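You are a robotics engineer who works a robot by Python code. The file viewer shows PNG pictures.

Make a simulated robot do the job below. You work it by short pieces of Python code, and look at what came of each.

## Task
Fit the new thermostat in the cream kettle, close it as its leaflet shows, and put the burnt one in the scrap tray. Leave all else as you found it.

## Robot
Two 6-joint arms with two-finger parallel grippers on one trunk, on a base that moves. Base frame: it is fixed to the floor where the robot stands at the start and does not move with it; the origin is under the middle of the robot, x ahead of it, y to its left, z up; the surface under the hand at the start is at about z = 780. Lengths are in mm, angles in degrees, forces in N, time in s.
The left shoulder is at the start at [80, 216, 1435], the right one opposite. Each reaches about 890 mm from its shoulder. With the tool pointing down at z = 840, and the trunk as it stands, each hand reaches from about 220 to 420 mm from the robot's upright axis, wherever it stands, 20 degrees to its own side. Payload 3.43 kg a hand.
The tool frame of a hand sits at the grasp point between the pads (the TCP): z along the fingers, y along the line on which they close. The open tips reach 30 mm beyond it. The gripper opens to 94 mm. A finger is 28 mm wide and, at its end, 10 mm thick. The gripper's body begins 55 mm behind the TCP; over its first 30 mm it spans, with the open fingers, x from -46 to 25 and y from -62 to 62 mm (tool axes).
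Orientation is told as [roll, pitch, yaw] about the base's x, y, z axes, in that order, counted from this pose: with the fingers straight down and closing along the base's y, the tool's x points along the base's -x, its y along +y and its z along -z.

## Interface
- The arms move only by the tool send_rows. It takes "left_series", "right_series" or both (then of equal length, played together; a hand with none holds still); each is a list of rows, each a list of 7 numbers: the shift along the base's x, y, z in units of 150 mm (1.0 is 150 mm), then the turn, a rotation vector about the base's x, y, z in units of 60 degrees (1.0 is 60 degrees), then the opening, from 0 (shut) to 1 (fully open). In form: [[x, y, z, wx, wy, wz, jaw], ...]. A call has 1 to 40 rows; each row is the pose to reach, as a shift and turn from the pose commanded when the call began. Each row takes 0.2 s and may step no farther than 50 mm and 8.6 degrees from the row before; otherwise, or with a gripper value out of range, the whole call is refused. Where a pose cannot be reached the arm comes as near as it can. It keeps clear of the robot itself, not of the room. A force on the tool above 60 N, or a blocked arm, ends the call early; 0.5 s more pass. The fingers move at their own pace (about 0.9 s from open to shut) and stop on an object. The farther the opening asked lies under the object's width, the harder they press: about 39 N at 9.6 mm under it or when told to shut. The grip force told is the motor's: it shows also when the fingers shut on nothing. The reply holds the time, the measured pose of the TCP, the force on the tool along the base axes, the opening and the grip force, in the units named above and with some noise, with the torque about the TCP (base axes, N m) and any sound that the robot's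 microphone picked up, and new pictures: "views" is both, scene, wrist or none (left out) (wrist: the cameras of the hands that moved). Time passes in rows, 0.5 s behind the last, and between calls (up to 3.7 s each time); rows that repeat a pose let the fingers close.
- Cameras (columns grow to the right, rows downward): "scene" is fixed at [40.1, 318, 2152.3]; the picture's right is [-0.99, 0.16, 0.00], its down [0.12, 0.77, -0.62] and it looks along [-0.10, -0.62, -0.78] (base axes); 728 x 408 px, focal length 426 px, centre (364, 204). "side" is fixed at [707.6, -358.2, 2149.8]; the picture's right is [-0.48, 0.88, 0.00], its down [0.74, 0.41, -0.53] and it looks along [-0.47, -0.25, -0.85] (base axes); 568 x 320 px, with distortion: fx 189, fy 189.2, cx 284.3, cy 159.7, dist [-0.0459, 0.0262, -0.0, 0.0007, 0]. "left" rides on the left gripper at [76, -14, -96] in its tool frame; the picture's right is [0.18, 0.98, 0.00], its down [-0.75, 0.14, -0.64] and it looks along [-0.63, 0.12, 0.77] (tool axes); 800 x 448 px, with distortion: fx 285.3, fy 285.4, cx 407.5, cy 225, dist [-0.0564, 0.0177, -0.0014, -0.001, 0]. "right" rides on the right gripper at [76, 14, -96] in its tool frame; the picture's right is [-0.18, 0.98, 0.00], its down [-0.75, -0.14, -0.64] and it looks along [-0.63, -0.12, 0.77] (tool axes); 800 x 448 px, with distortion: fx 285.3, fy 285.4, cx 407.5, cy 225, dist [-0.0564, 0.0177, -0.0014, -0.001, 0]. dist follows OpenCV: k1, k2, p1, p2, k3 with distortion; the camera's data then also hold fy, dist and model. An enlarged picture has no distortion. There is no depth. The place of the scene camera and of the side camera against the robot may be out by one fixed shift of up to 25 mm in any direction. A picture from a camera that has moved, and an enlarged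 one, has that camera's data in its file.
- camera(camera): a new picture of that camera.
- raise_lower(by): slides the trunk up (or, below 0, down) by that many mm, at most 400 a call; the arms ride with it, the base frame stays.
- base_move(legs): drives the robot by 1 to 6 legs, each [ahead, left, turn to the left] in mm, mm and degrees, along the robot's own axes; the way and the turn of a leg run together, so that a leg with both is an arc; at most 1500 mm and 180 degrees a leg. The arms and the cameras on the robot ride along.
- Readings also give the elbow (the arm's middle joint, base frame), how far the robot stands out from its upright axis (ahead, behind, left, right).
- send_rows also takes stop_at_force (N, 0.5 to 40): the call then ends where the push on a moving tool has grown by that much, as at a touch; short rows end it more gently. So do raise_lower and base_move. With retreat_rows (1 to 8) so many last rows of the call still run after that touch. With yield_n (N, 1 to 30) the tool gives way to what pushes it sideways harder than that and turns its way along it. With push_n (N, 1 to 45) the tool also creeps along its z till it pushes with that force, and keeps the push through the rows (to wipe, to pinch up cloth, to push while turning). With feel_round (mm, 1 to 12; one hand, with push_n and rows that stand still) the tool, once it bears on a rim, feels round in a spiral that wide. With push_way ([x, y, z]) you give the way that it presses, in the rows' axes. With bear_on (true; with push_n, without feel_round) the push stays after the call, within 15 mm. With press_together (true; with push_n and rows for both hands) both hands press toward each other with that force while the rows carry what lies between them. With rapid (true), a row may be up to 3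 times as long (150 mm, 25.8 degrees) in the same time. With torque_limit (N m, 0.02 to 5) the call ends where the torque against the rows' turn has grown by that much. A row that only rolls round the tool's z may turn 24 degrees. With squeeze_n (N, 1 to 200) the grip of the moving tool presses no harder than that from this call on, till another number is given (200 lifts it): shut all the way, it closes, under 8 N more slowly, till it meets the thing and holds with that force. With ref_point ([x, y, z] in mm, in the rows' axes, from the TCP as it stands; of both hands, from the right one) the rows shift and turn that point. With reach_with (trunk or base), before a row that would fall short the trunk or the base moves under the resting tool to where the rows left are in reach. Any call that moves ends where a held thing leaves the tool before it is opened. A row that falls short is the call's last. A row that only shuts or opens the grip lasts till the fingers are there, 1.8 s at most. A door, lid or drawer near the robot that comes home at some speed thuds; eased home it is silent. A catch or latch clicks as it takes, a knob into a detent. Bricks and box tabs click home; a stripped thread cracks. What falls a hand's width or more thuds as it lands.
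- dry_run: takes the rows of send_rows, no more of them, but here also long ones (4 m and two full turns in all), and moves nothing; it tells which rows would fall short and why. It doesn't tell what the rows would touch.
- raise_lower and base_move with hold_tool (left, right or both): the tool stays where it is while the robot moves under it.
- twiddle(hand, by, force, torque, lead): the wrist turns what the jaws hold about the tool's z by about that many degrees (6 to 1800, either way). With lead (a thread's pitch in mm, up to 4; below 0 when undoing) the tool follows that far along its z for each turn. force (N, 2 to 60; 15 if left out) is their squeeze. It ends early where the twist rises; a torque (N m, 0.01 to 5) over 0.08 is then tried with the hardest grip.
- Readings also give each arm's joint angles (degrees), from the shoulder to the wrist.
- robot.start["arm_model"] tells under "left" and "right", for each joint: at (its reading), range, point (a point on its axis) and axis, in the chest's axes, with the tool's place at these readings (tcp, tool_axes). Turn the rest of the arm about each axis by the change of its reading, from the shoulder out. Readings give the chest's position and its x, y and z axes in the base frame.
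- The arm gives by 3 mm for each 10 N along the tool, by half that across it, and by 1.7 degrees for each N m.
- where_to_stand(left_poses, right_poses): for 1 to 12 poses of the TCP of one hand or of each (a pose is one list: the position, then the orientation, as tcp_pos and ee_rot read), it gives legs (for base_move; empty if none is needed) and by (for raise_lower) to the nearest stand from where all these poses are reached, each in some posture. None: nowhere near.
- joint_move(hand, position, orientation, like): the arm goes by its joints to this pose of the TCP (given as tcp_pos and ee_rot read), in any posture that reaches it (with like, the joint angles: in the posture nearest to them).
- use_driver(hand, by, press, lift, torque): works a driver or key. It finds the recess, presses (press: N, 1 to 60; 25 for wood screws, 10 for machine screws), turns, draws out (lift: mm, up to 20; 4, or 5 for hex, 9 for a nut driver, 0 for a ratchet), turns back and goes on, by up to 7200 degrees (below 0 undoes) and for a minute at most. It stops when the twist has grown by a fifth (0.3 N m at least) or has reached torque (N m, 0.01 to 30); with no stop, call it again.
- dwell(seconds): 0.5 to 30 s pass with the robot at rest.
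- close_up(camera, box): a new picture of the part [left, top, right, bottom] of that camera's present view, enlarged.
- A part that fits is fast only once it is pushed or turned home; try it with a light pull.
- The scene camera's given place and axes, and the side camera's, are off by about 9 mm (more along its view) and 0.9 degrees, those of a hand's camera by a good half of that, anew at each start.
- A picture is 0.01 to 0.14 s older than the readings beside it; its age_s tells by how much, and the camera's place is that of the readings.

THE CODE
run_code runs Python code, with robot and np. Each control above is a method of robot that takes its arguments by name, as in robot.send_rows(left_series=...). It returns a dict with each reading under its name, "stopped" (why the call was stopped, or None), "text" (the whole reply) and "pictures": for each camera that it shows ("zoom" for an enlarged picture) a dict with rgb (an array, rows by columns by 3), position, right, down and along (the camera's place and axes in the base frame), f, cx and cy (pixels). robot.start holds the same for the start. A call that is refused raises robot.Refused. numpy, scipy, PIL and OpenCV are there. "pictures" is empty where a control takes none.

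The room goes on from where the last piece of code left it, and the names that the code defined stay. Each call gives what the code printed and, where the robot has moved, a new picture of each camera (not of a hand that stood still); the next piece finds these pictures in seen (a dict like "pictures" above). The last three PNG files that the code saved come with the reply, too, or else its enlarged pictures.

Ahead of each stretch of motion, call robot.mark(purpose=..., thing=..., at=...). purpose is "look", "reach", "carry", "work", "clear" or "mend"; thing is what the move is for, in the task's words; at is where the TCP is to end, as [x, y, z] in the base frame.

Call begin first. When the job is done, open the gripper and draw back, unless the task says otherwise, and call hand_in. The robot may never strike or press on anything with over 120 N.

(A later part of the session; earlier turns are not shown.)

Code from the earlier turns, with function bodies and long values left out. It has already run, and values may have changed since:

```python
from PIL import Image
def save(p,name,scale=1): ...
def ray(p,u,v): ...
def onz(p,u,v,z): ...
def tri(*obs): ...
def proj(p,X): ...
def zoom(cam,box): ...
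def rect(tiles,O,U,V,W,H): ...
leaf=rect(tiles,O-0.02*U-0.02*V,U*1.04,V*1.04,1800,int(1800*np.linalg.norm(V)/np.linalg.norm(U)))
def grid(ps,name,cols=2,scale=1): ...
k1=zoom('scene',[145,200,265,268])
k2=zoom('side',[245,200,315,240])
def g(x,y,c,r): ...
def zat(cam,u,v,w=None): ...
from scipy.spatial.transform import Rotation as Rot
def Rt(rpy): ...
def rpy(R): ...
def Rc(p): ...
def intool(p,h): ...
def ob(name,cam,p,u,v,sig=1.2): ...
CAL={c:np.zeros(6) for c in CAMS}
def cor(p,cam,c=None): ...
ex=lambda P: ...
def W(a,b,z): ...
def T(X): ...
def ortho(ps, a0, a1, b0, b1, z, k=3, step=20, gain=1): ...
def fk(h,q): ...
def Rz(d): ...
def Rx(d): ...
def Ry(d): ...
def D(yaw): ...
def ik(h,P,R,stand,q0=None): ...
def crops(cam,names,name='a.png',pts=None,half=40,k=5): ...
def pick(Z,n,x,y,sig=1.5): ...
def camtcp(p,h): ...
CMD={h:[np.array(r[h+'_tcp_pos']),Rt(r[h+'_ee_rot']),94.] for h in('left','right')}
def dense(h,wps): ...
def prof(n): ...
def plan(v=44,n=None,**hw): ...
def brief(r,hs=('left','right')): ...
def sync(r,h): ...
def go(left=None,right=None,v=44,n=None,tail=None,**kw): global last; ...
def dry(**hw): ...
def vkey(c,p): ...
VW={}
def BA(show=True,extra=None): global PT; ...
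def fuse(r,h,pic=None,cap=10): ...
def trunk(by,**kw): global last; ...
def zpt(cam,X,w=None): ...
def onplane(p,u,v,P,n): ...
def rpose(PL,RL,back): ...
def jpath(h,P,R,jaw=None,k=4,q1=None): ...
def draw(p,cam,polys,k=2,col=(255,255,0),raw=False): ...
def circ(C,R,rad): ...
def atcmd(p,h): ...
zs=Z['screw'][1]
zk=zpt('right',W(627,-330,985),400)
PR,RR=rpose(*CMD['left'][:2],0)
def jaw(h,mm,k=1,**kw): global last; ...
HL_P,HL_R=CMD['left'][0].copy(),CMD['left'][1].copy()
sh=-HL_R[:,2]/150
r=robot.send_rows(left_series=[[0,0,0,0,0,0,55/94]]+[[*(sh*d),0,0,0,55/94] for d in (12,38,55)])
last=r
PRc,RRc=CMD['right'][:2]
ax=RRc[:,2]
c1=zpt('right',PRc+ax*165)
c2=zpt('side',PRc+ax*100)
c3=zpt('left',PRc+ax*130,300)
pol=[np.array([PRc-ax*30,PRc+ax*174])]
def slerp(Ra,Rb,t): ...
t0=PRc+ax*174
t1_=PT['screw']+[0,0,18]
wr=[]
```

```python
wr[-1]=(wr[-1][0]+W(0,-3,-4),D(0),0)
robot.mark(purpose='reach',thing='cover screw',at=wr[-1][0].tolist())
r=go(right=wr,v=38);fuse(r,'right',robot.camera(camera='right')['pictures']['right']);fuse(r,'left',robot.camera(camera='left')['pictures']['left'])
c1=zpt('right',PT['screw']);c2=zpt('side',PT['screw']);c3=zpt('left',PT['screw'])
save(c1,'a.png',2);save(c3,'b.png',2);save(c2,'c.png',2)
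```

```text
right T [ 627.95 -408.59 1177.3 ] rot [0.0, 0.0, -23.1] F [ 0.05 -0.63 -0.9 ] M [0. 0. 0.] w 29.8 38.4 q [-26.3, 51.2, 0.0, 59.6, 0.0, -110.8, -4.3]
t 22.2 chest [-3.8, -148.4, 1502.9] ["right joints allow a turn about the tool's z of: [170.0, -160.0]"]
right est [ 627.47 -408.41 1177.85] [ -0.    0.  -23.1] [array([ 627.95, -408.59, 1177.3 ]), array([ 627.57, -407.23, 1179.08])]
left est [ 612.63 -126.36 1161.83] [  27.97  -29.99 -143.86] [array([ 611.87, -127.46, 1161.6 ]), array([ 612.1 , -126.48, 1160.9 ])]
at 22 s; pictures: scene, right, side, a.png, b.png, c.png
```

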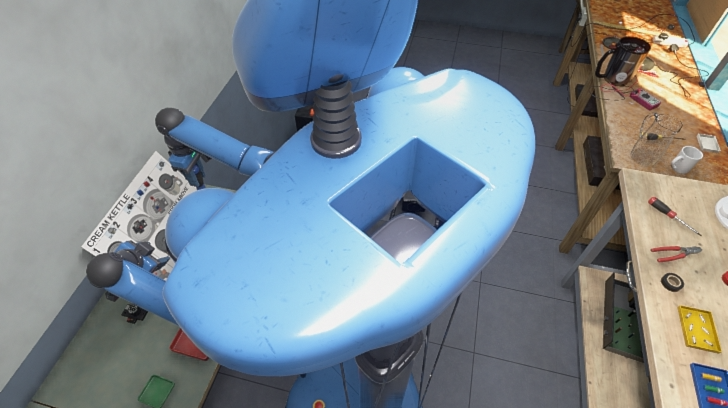

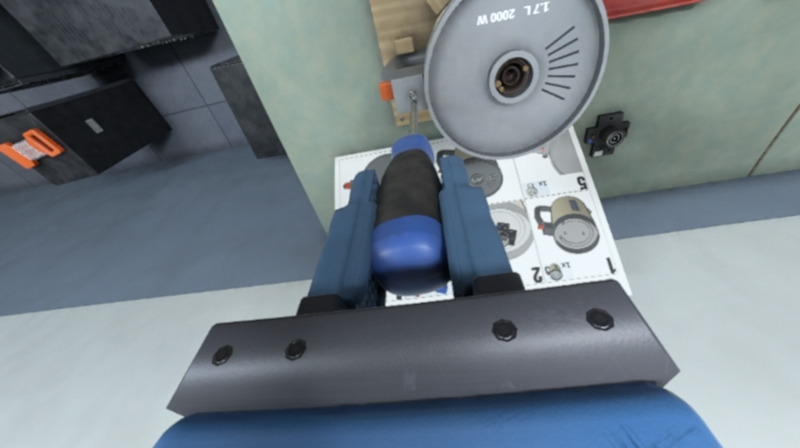

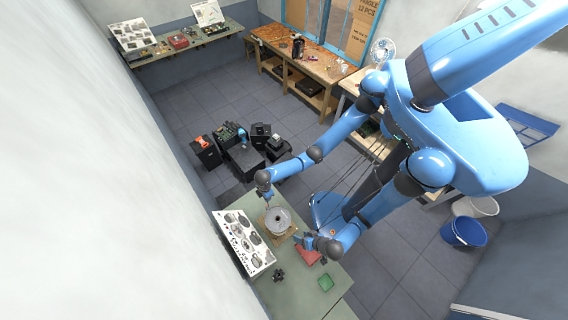

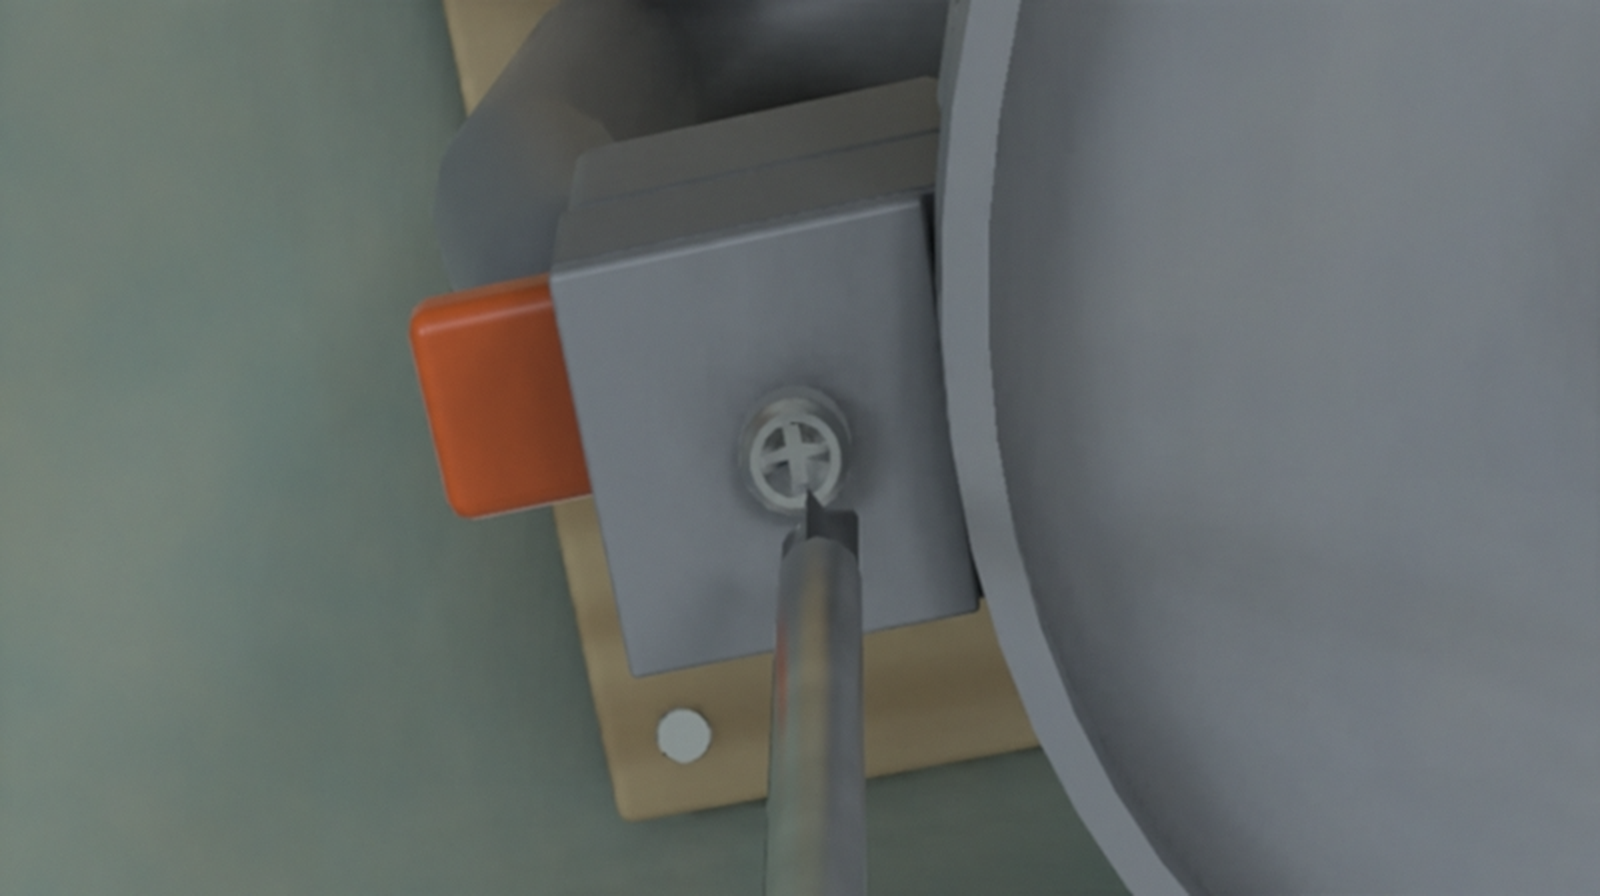

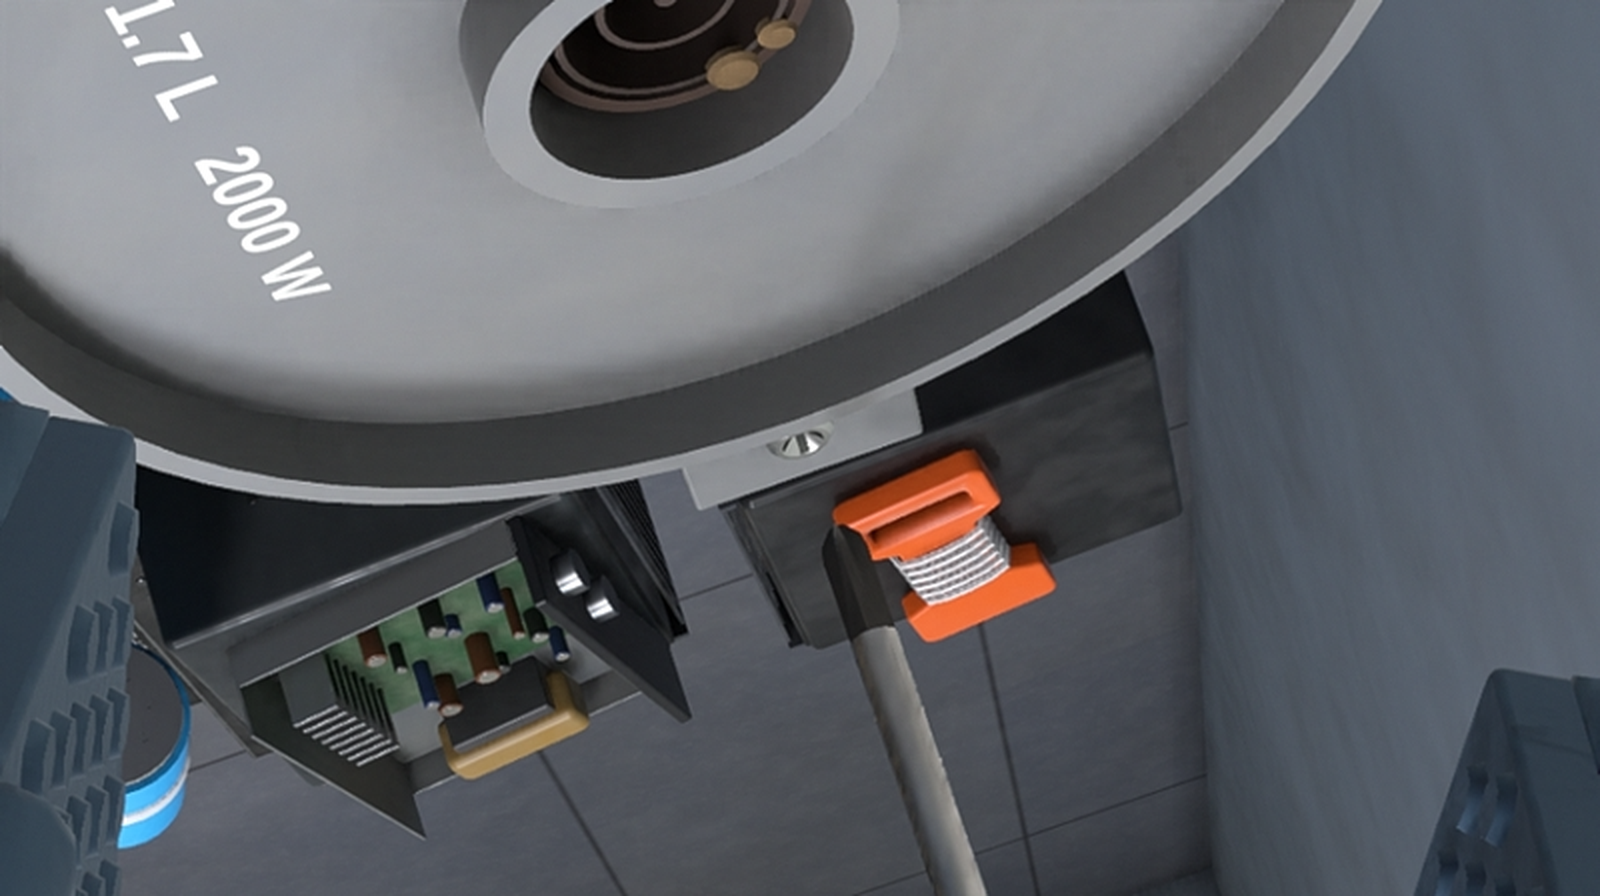

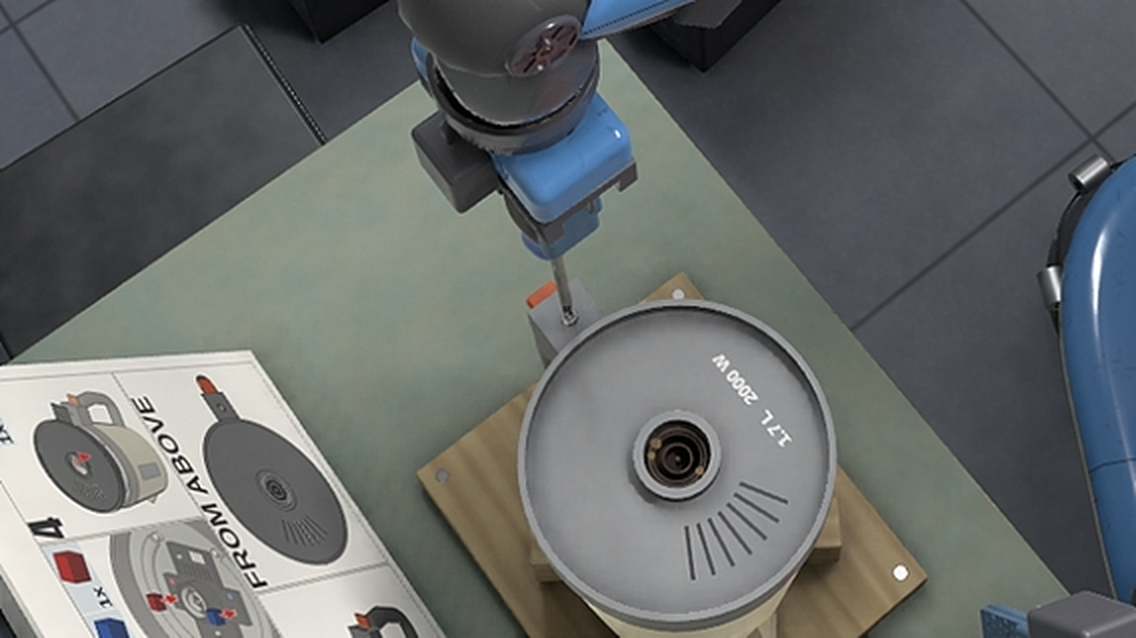

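```python
ob('screw','right',c1,795/2,461/2);ob('screw','left',c3,801/2,444/2,2)
ob('tabf','right',c1,635/2,677/2,2);ob('tabn','right',c1,554/2,282/2,2);ob('tabf','left',c3,921/2,433/2,2);ob('tabn','left',c3,699/2,510/2,2)
ob('bs_fr','right',c1,684/2,736/2);ob('bs_fr','side',c2,441/2,476/2)
BA(['screw','opin','v1','v7','tabf','tabn','pin','tc','bs_fr'],ex)
def cv_(p,c): return cor(p,c,CAL[c]+VW.get(vkey(c,p),0))
a,b=cv_(c1,'right'),cv_(c3,'left')
S0=tri((a,795/2,461/2),(b,801/2,444/2));print(T(S0[0]),S0[1])
X=tri((a,820/2,577/2),(b,875/2,640/2));print('black',T(X[0]),X[1])
X2=onplane(b,838/2,525/2,X[0],W(0,1,0));print('tip',T(X2))
print('in tool',CMD['right'][1].T@(X2-CMD['right'][0]))
print('shaft up',T(onplane(b,958/2,894/2,X[0],W(0,1,0))))
```

```text
scene [-10.23   7.33  10.49  -0.49   0.12  -0.04] [4.26 4.09 3.24 0.14 0.16 0.11]
side [ 3.48  7.17 13.29  0.3   0.12  0.03] [4.51 4.16 3.28 0.2  0.2  0.12]
left [ 5.31 -1.45 -0.18 -0.01 -0.05 -0.31] [0.42 0.48 0.96 0.15 0.11 0.09]
right [-1.5  -2.96  2.44  0.   -0.22  0.03] [0.52 0.42 0.92 0.13 0.15 0.1 ]
finger [-0.35  0.79]
bs_fr [ 716.34 -436.15  790.01] [1.17 1.31 3.78]
opin [ 627.96 -312.68  984.32] [0.82 0.74 1.25]
pin [805.4  -81.85 811.32] [0.86 0.76 1.16]
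screw [ 627.73 -405.7   989.38] [0.63 0.69 1.01]
tabf [ 643.44 -422.27  985.1 ] [0.67 0.78 1.09]
tabn [ 612.09 -422.33  985.06] [0.63 0.75 1.09]
tc [467.86 235.19 779.97] [1.3  1.33 2.26]
v1 [ 597.71 -260.99  985.09] [0.78 0.65 1.2 ]
v7 [ 657.89 -261.05  985.01] [0.83 0.72 1.17]
[('lfc', 'scene', array([-0.3,  1.6]))]
[ 627.69 -405.72  989.3 ] [0.0, 0.0]
black [ 628.25 -404.21 1018.61] [0.3, 0.3]
tip [ 628.76 -404.21 1002.28]
in tool [ -1.29   4.21 175.57]
shaft up [ 628.08 -404.21 1054.04]
at 22 s; pictures: none, as the robot has not moved
```

```python
PS=CMD['right'][0]+W(-0.9,-1.5,-7.5)
robot.mark(purpose='work',thing='cover screw',at=PS.tolist())
r=go(right=[(PS,D(0),0)])
r=robot.use_driver(hand='right',by=-2900,press=10);last=r
print(r['text'])
c1=zpt('right',PT['screw']);c3=zpt('left',PT['screw'])
grid([c1,c3],'a.png')
```

```text
right T [ 629.74 -410.22 1170.4 ] rot [0.1, 0.0, -23.1] F [-1.21 -0.73 -0.6 ] M [0.   0.02 0.  ] w 29.8 39.0 q [-26.2, 50.8, 0.0, 59.1, 0.1, -109.9, -4.4]
t 22.7 chest [-3.3, -148.4, 1502.9] ["right joints allow a turn about the tool's z of: [170.0, -160.0]"]
Traceback (most recent call last):
  File "code25", line 4, in <module>
    r=robot.use_driver(hand='right',by=-2900,press=10);last=r
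Refused: null is not a number from 0 to 20
at 23 s; pictures: scene, right, side
```

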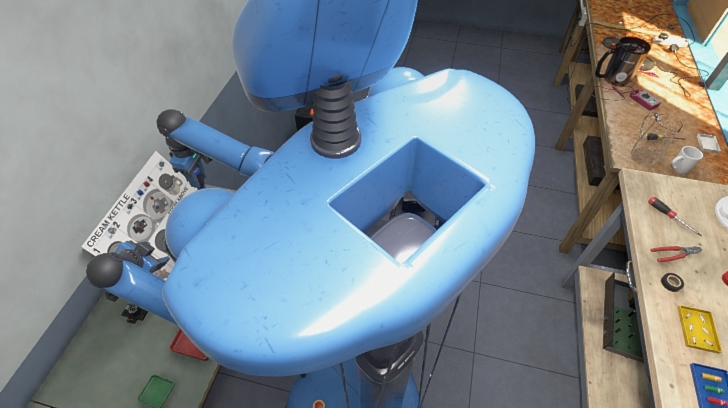

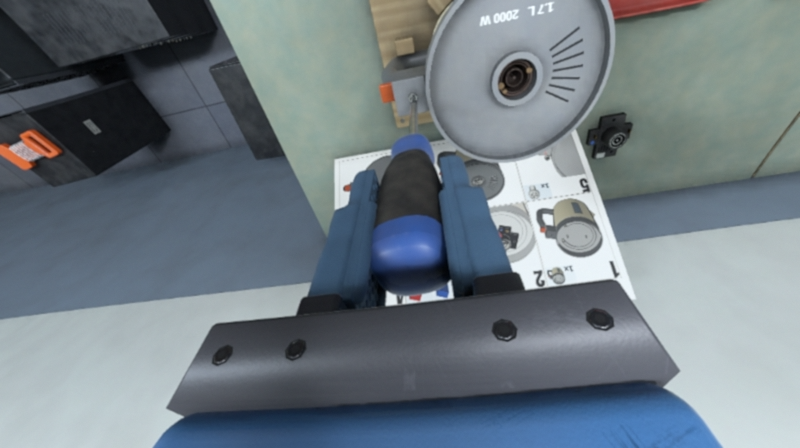

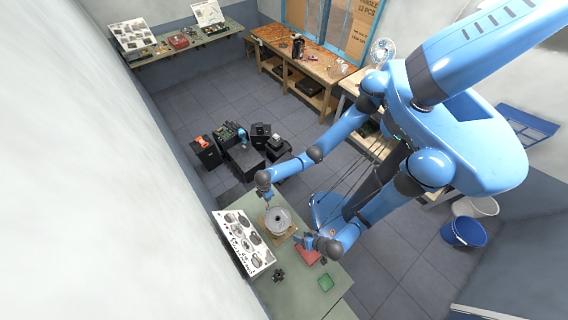

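```python
def tipview(name='a.png'):
    global c1,c3
    c1=zpt('right',PT['screw']);c3=zpt('left',PT['screw'])
    pol=[np.array([PT['screw'],PT['screw']+[0,0,60]])]
    grid([draw(c1,'right',pol,3)[372:1172,800:1600],draw(c3,'left',pol,3)[372:1172,800:1600]],name)
    print(T(camtcp(c1,'right')[0]))
tipview()
```

```text
[ 626.4  -409.69 1170.67]
at 23 s; pictures: a.png
```

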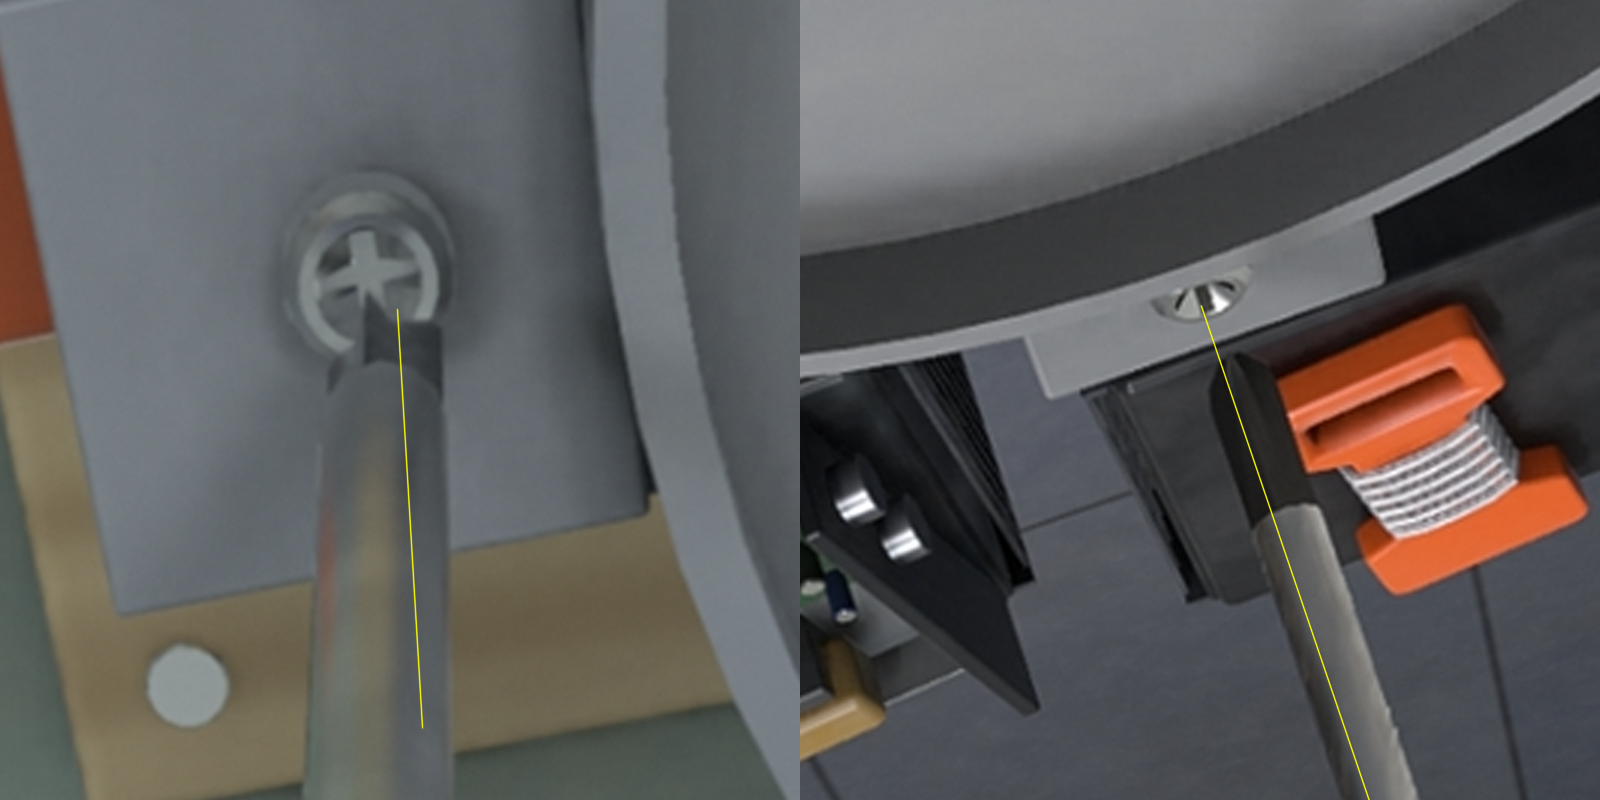

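```python
try:
    r=robot.use_driver(hand='right',by=-2900,press=10,lift=4)
except robot.Refused as e:
    print(e);r=robot.use_driver(hand='right',by=-2900,press=10,lift=4,torque=2.0)
last=r;print(r['text'])
tipview()
```

```text
time: 78.4
left_tcp_pos: [513.0, -357.4, 1161.8]
left_ee_rot: [28.0, -29.9, -143.9]
left_contact_force: [0.2, 0.1, -0.2]
left_torque: [0.01, 0.0, -0.04]
left_width: 54.6
left_grip_force: 0.1
left_joint angles: [29.1, 5.8, 0.0, 123.6, 40.7, -109.6, -90.6]
left_elbow: [282.9, -114.2, 1147.7]
right_tcp_pos: [418.9, -620.5, 1168.5]
right_ee_rot: [-1.3, 0.5, 100.1]
right_contact_force: [0.0, 0.3, -1.9]
right_torque: [0.02, -0.02, 0.0]
right_width: 29.8
right_grip_force: 38.8
right_joint angles: [-26.3, 49.8, 0.0, 60.7, 0.4, -109.2, -127.3]
right_elbow: [138.4, -478.1, 1297.1]
trunk travel left (down, up): [-835.0, 5.0]
robot x, y, heading: [-6.9, -148.6, -53.8]
stands out: [719.0, 389.0, 441.0, 379.0]
chest position: [-3.6, -148.3, 1502.9]
chest axes: [[0.5922, -0.8058, -0.0003], [0.8058, 0.5922, -0.0001], [0.0002, -0.0002, 1.0]]
turned: -688.0
[ 627.01 -408.06 1169.14]
at 78 s; pictures: scene, right, side, a.png
```

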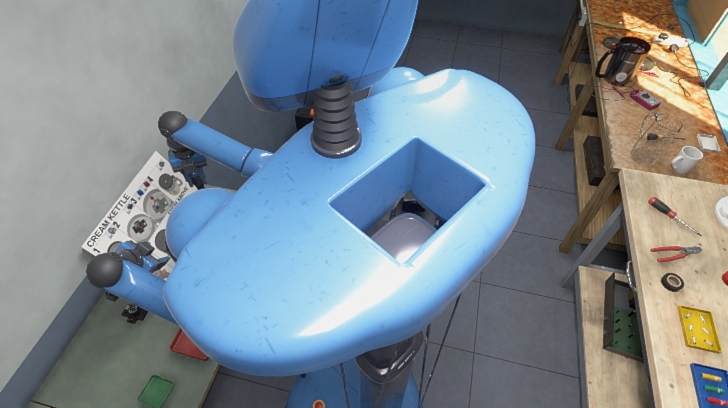

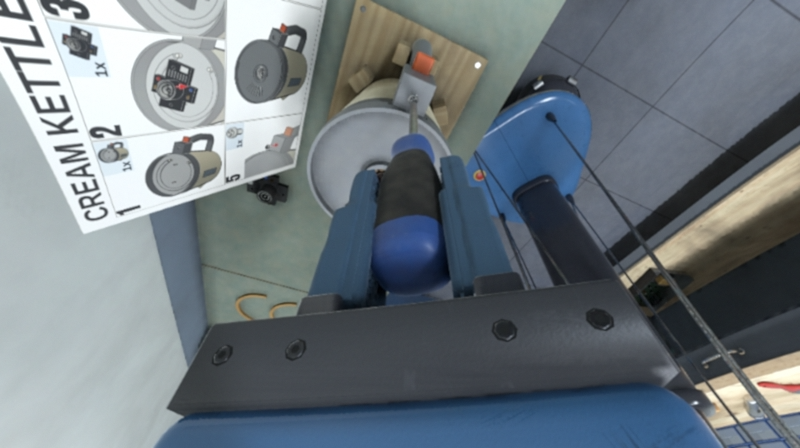

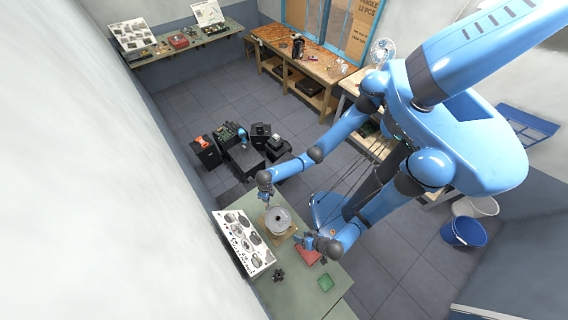

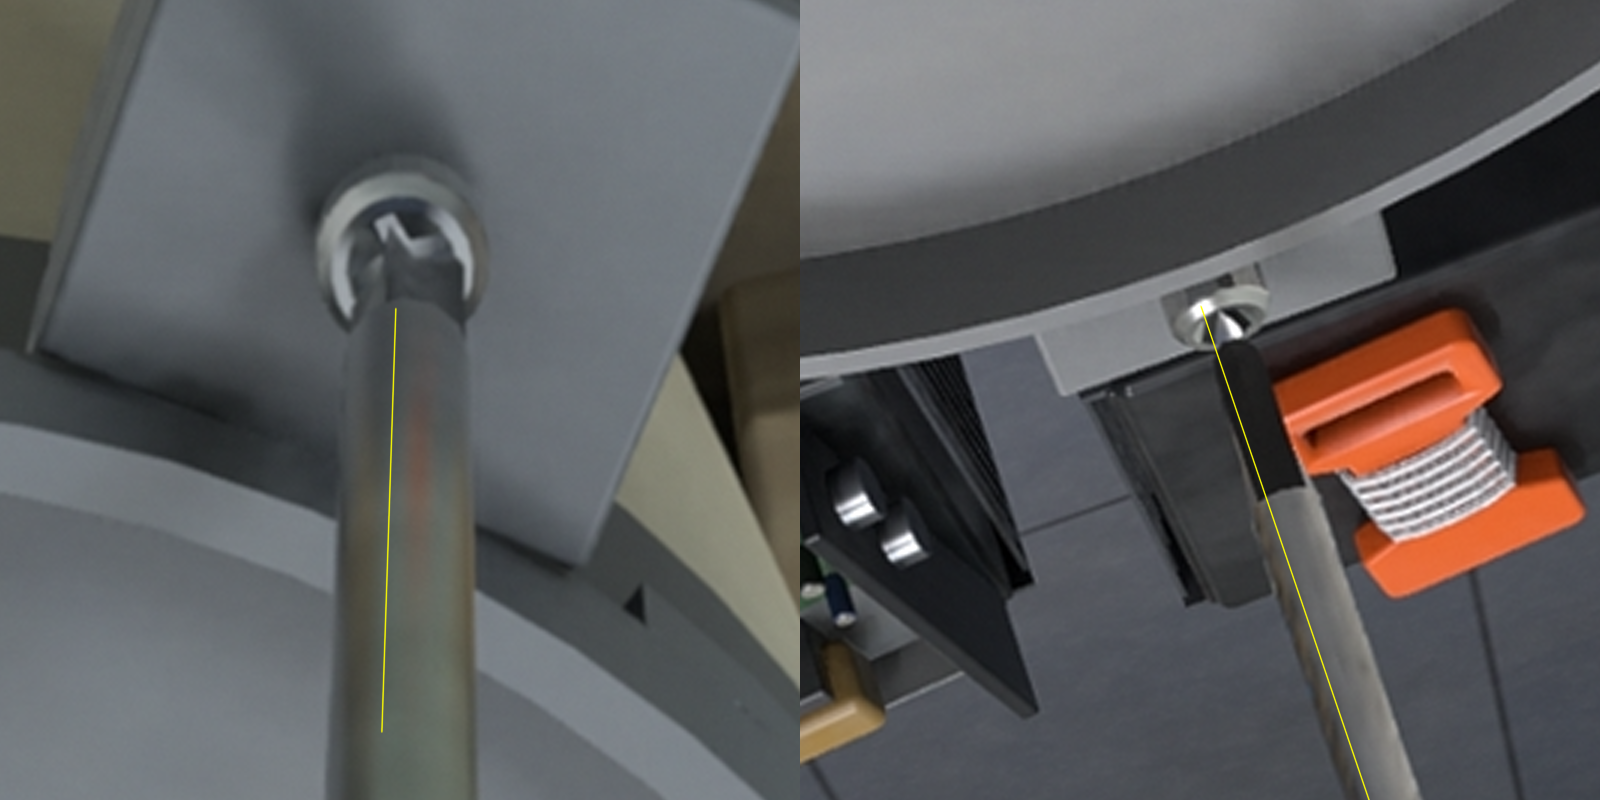

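```python
r=robot.use_driver(hand='right',by=-1500,press=10,lift=4)
last=r;brief(r,['right'])
tipview()
save(zpt('right',W(627,-370,985),260),'b.png',2)
```

```text
right T [ 628.86 -406.14 1172.7 ] rot [-1.0, 0.3, 80.5] F [ 0.91  0.17 -2.  ] M [-0.03 -0.01  0.  ] w 29.7 39.2 q [-26.5, 50.1, 0.0, 60.7, 0.0, -109.8, -107.6]
t 126.3 chest [-3.6, -148.3, 1502.9] ['turned: -913.0']
[ 627.46 -406.67 1171.72]
at 126 s; pictures: scene, right, side, a.png, b.png
```

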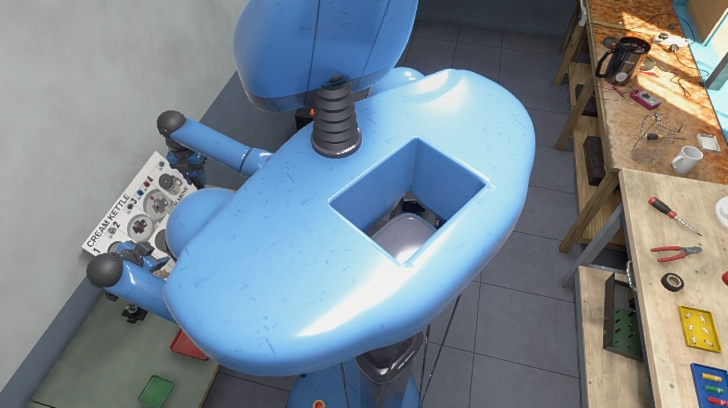

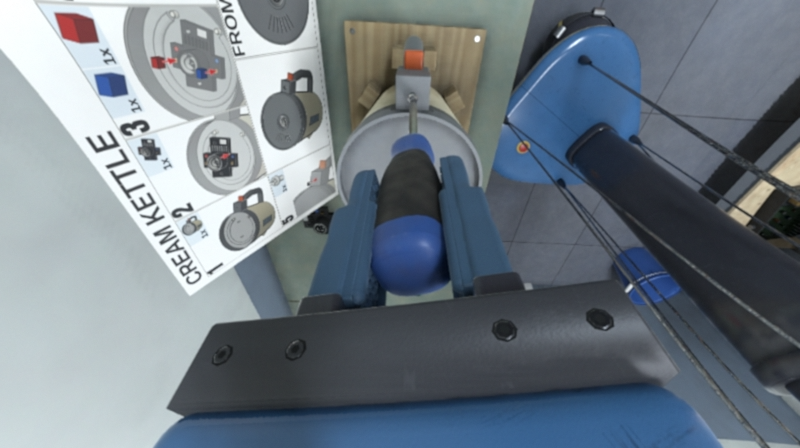

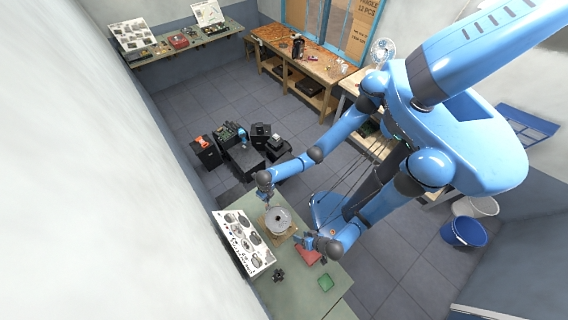

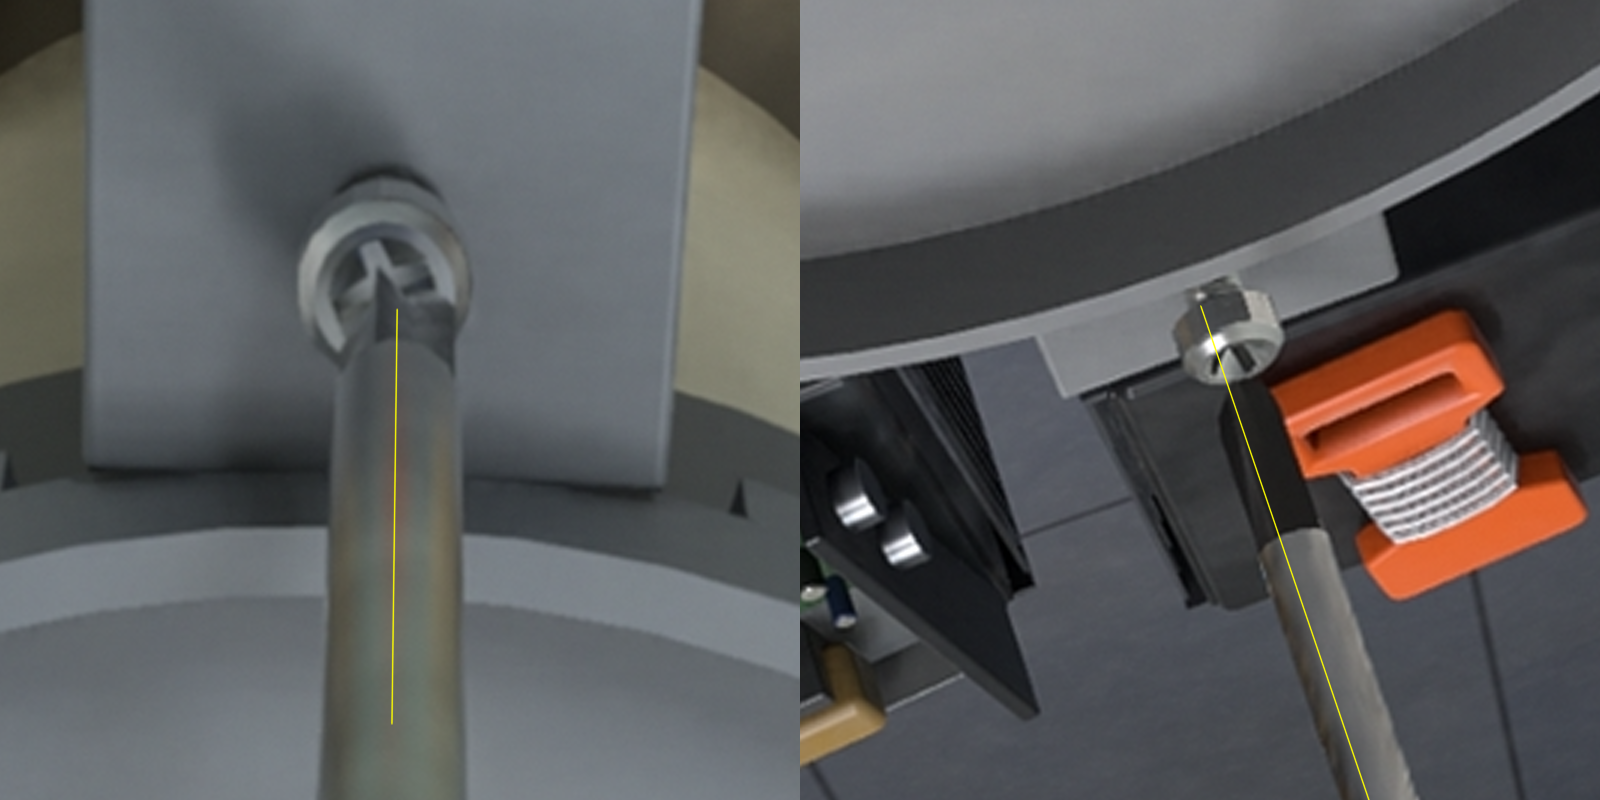

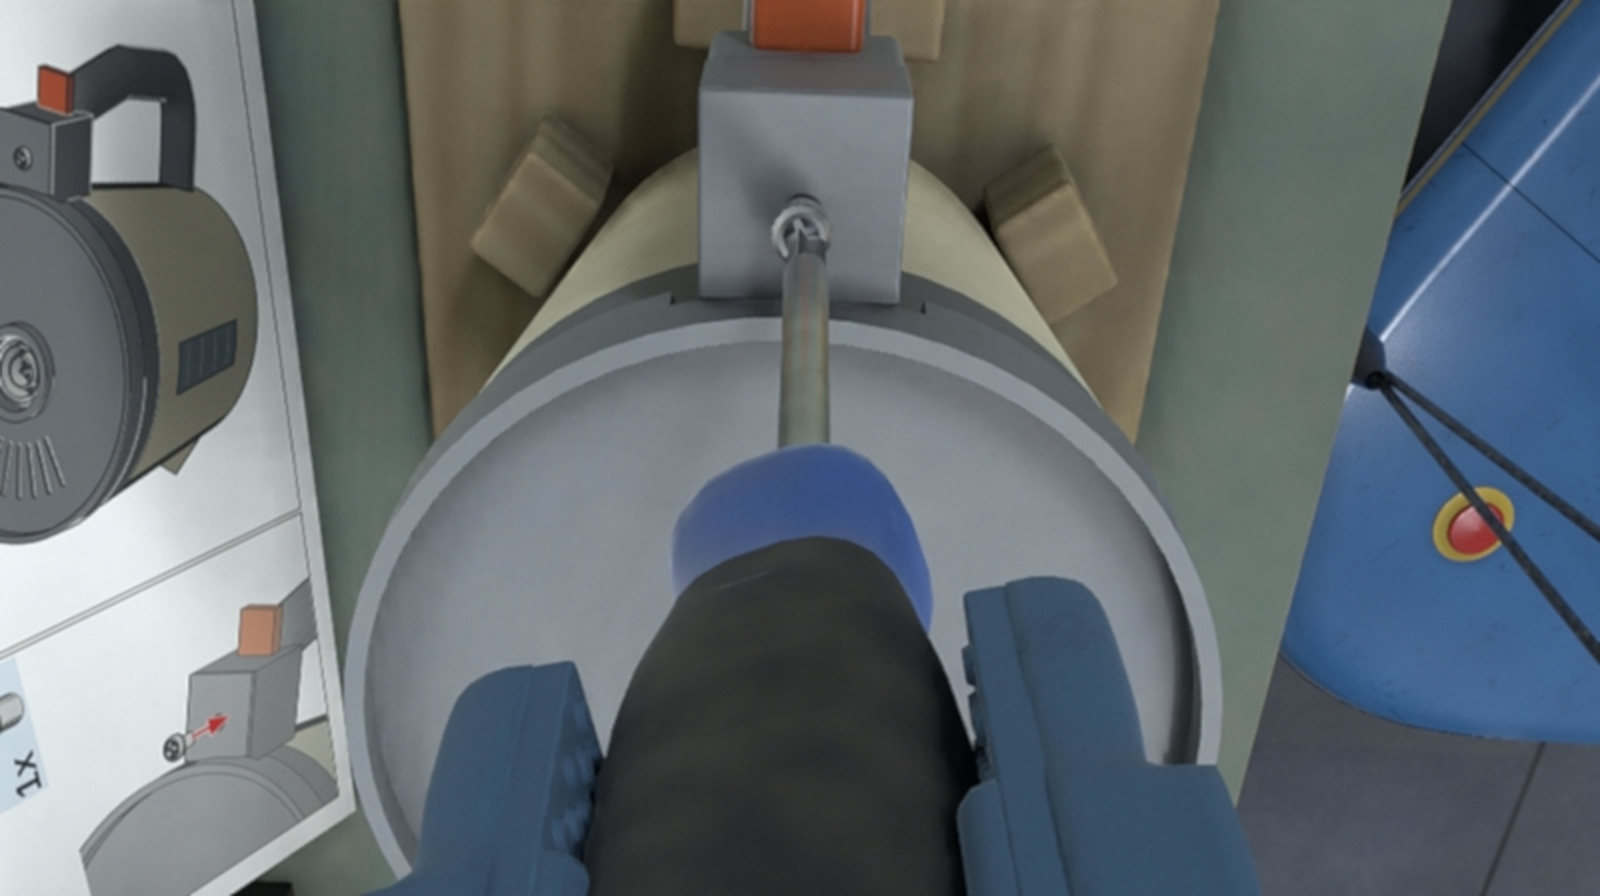

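```python
b=cv_(c3,'left')
def lv(x,y): return T(onplane(b,x/3,(y+372)/3,PT['screw'],W(0,1,0)))
print(lv(1201,302),lv(1222,326),lv(1233,361))
a=cv_(zs,'right')
for uv in((88,596),(62,556)): print(T(onplane(a,uv[0]/2,uv[1]/2,PT['tabn'],W(1,0,0))))
O_=PT['lft'];U_=PT['lfr']-O_;V_=PT['lfc']-O_
def lp(x,y): return O_+U_*(x-70)/1745+V_*(y-30)/1238
im=Image.fromarray(leaf[690:820,400:530]).resize((780,780),Image.LANCZOS)
im2=Image.fromarray(leaf[950:1130,240:420]).resize((780,780),Image.LANCZOS)
grid([np.array(im),np.array(im2)],'a.png')
zz=zpt('right',lp(1150,500),200);
save({'rgb':rect([cor(zz,'right')],lp(940,280),lp(1370,280)-lp(940,280),lp(940,700)-lp(940,280),1000,980)},'b.png')
```

```text
[ 627.85 -405.7   989.06] [ 628.88 -405.7   991.8 ] [ 628.81 -405.7   995.19]
[ 612.09 -422.36  984.87]
[ 612.09 -422.22  981.56]
at 126 s; pictures: a.png, b.png
```

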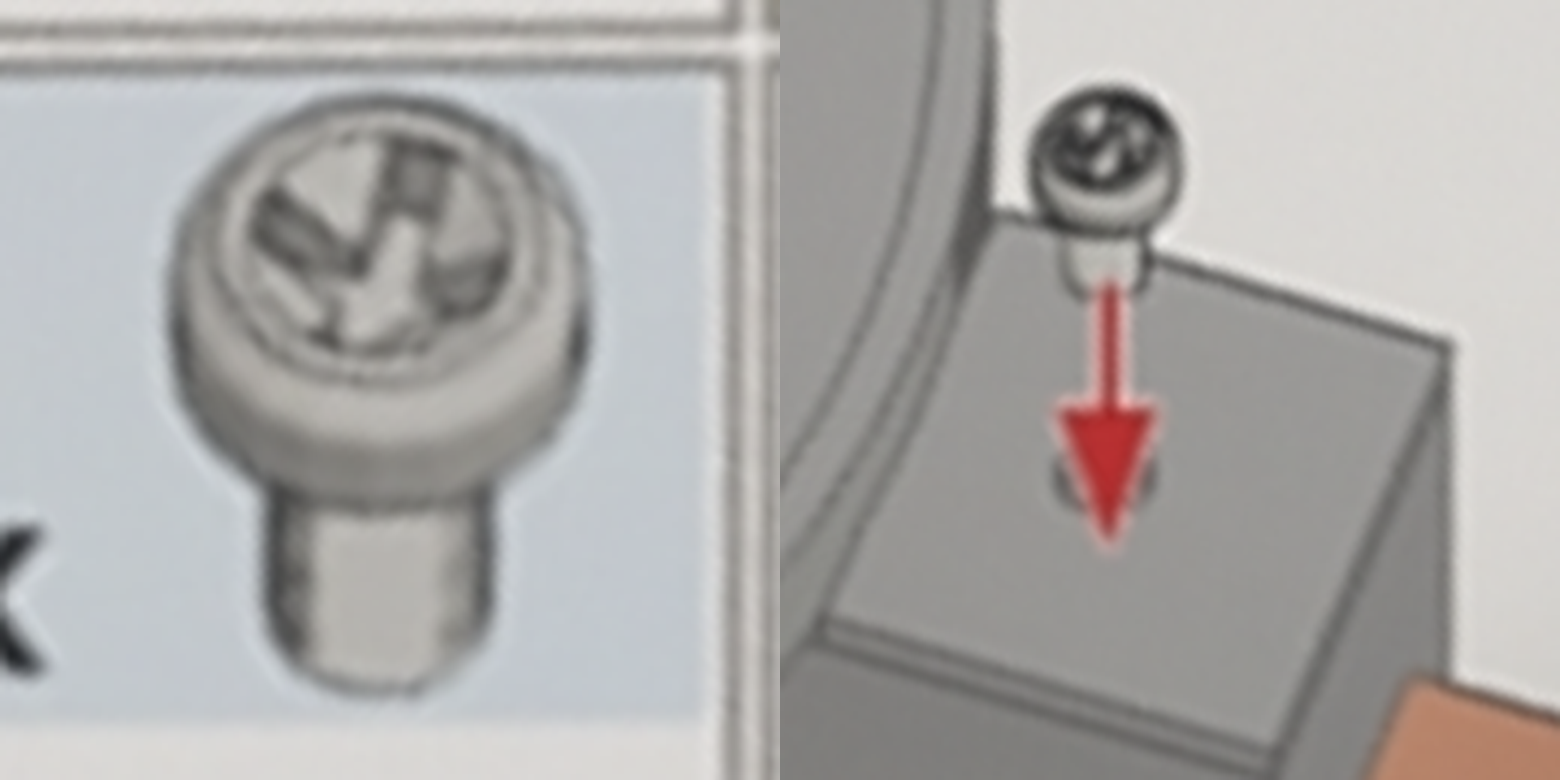

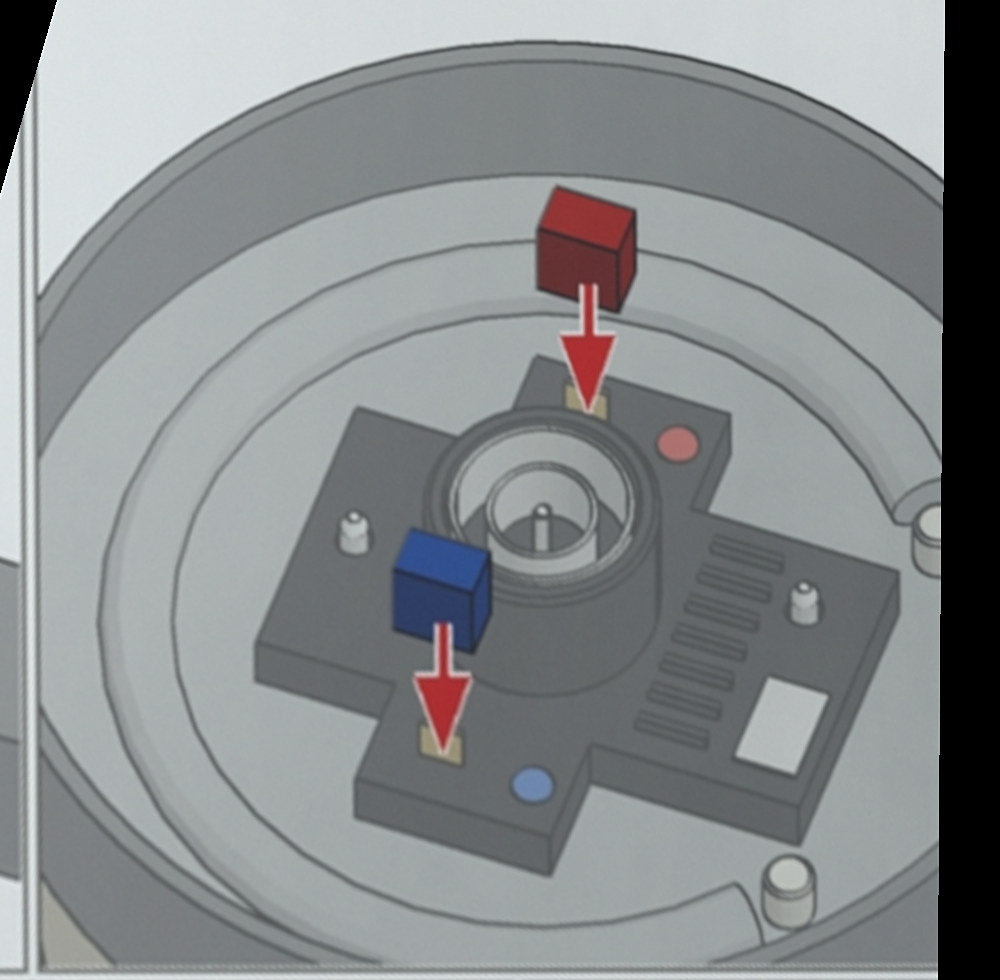

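```python
r=robot.use_driver(hand='right',by=-450,press=8,lift=4)
last=r;brief(r,['right'])
tipview()
```

```text
STOPPED it comes no further out
right T [ 628.94 -406.32 1172.2 ] rot [-1.1, 0.2, 72.8] F [ 0.39 -0.16 -0.9 ] M [ 0.03 -0.02 -0.03] w 29.7 39.2 q [-26.5, 50.1, 0.0, 60.7, 0.0, -109.7, -100.0]
t 146.4 chest [-3.4, -148.5, 1502.9] ['turned: -365.0']
[ 627.83 -406.84 1172.32]
at 146 s; pictures: scene, right, side, a.png
```

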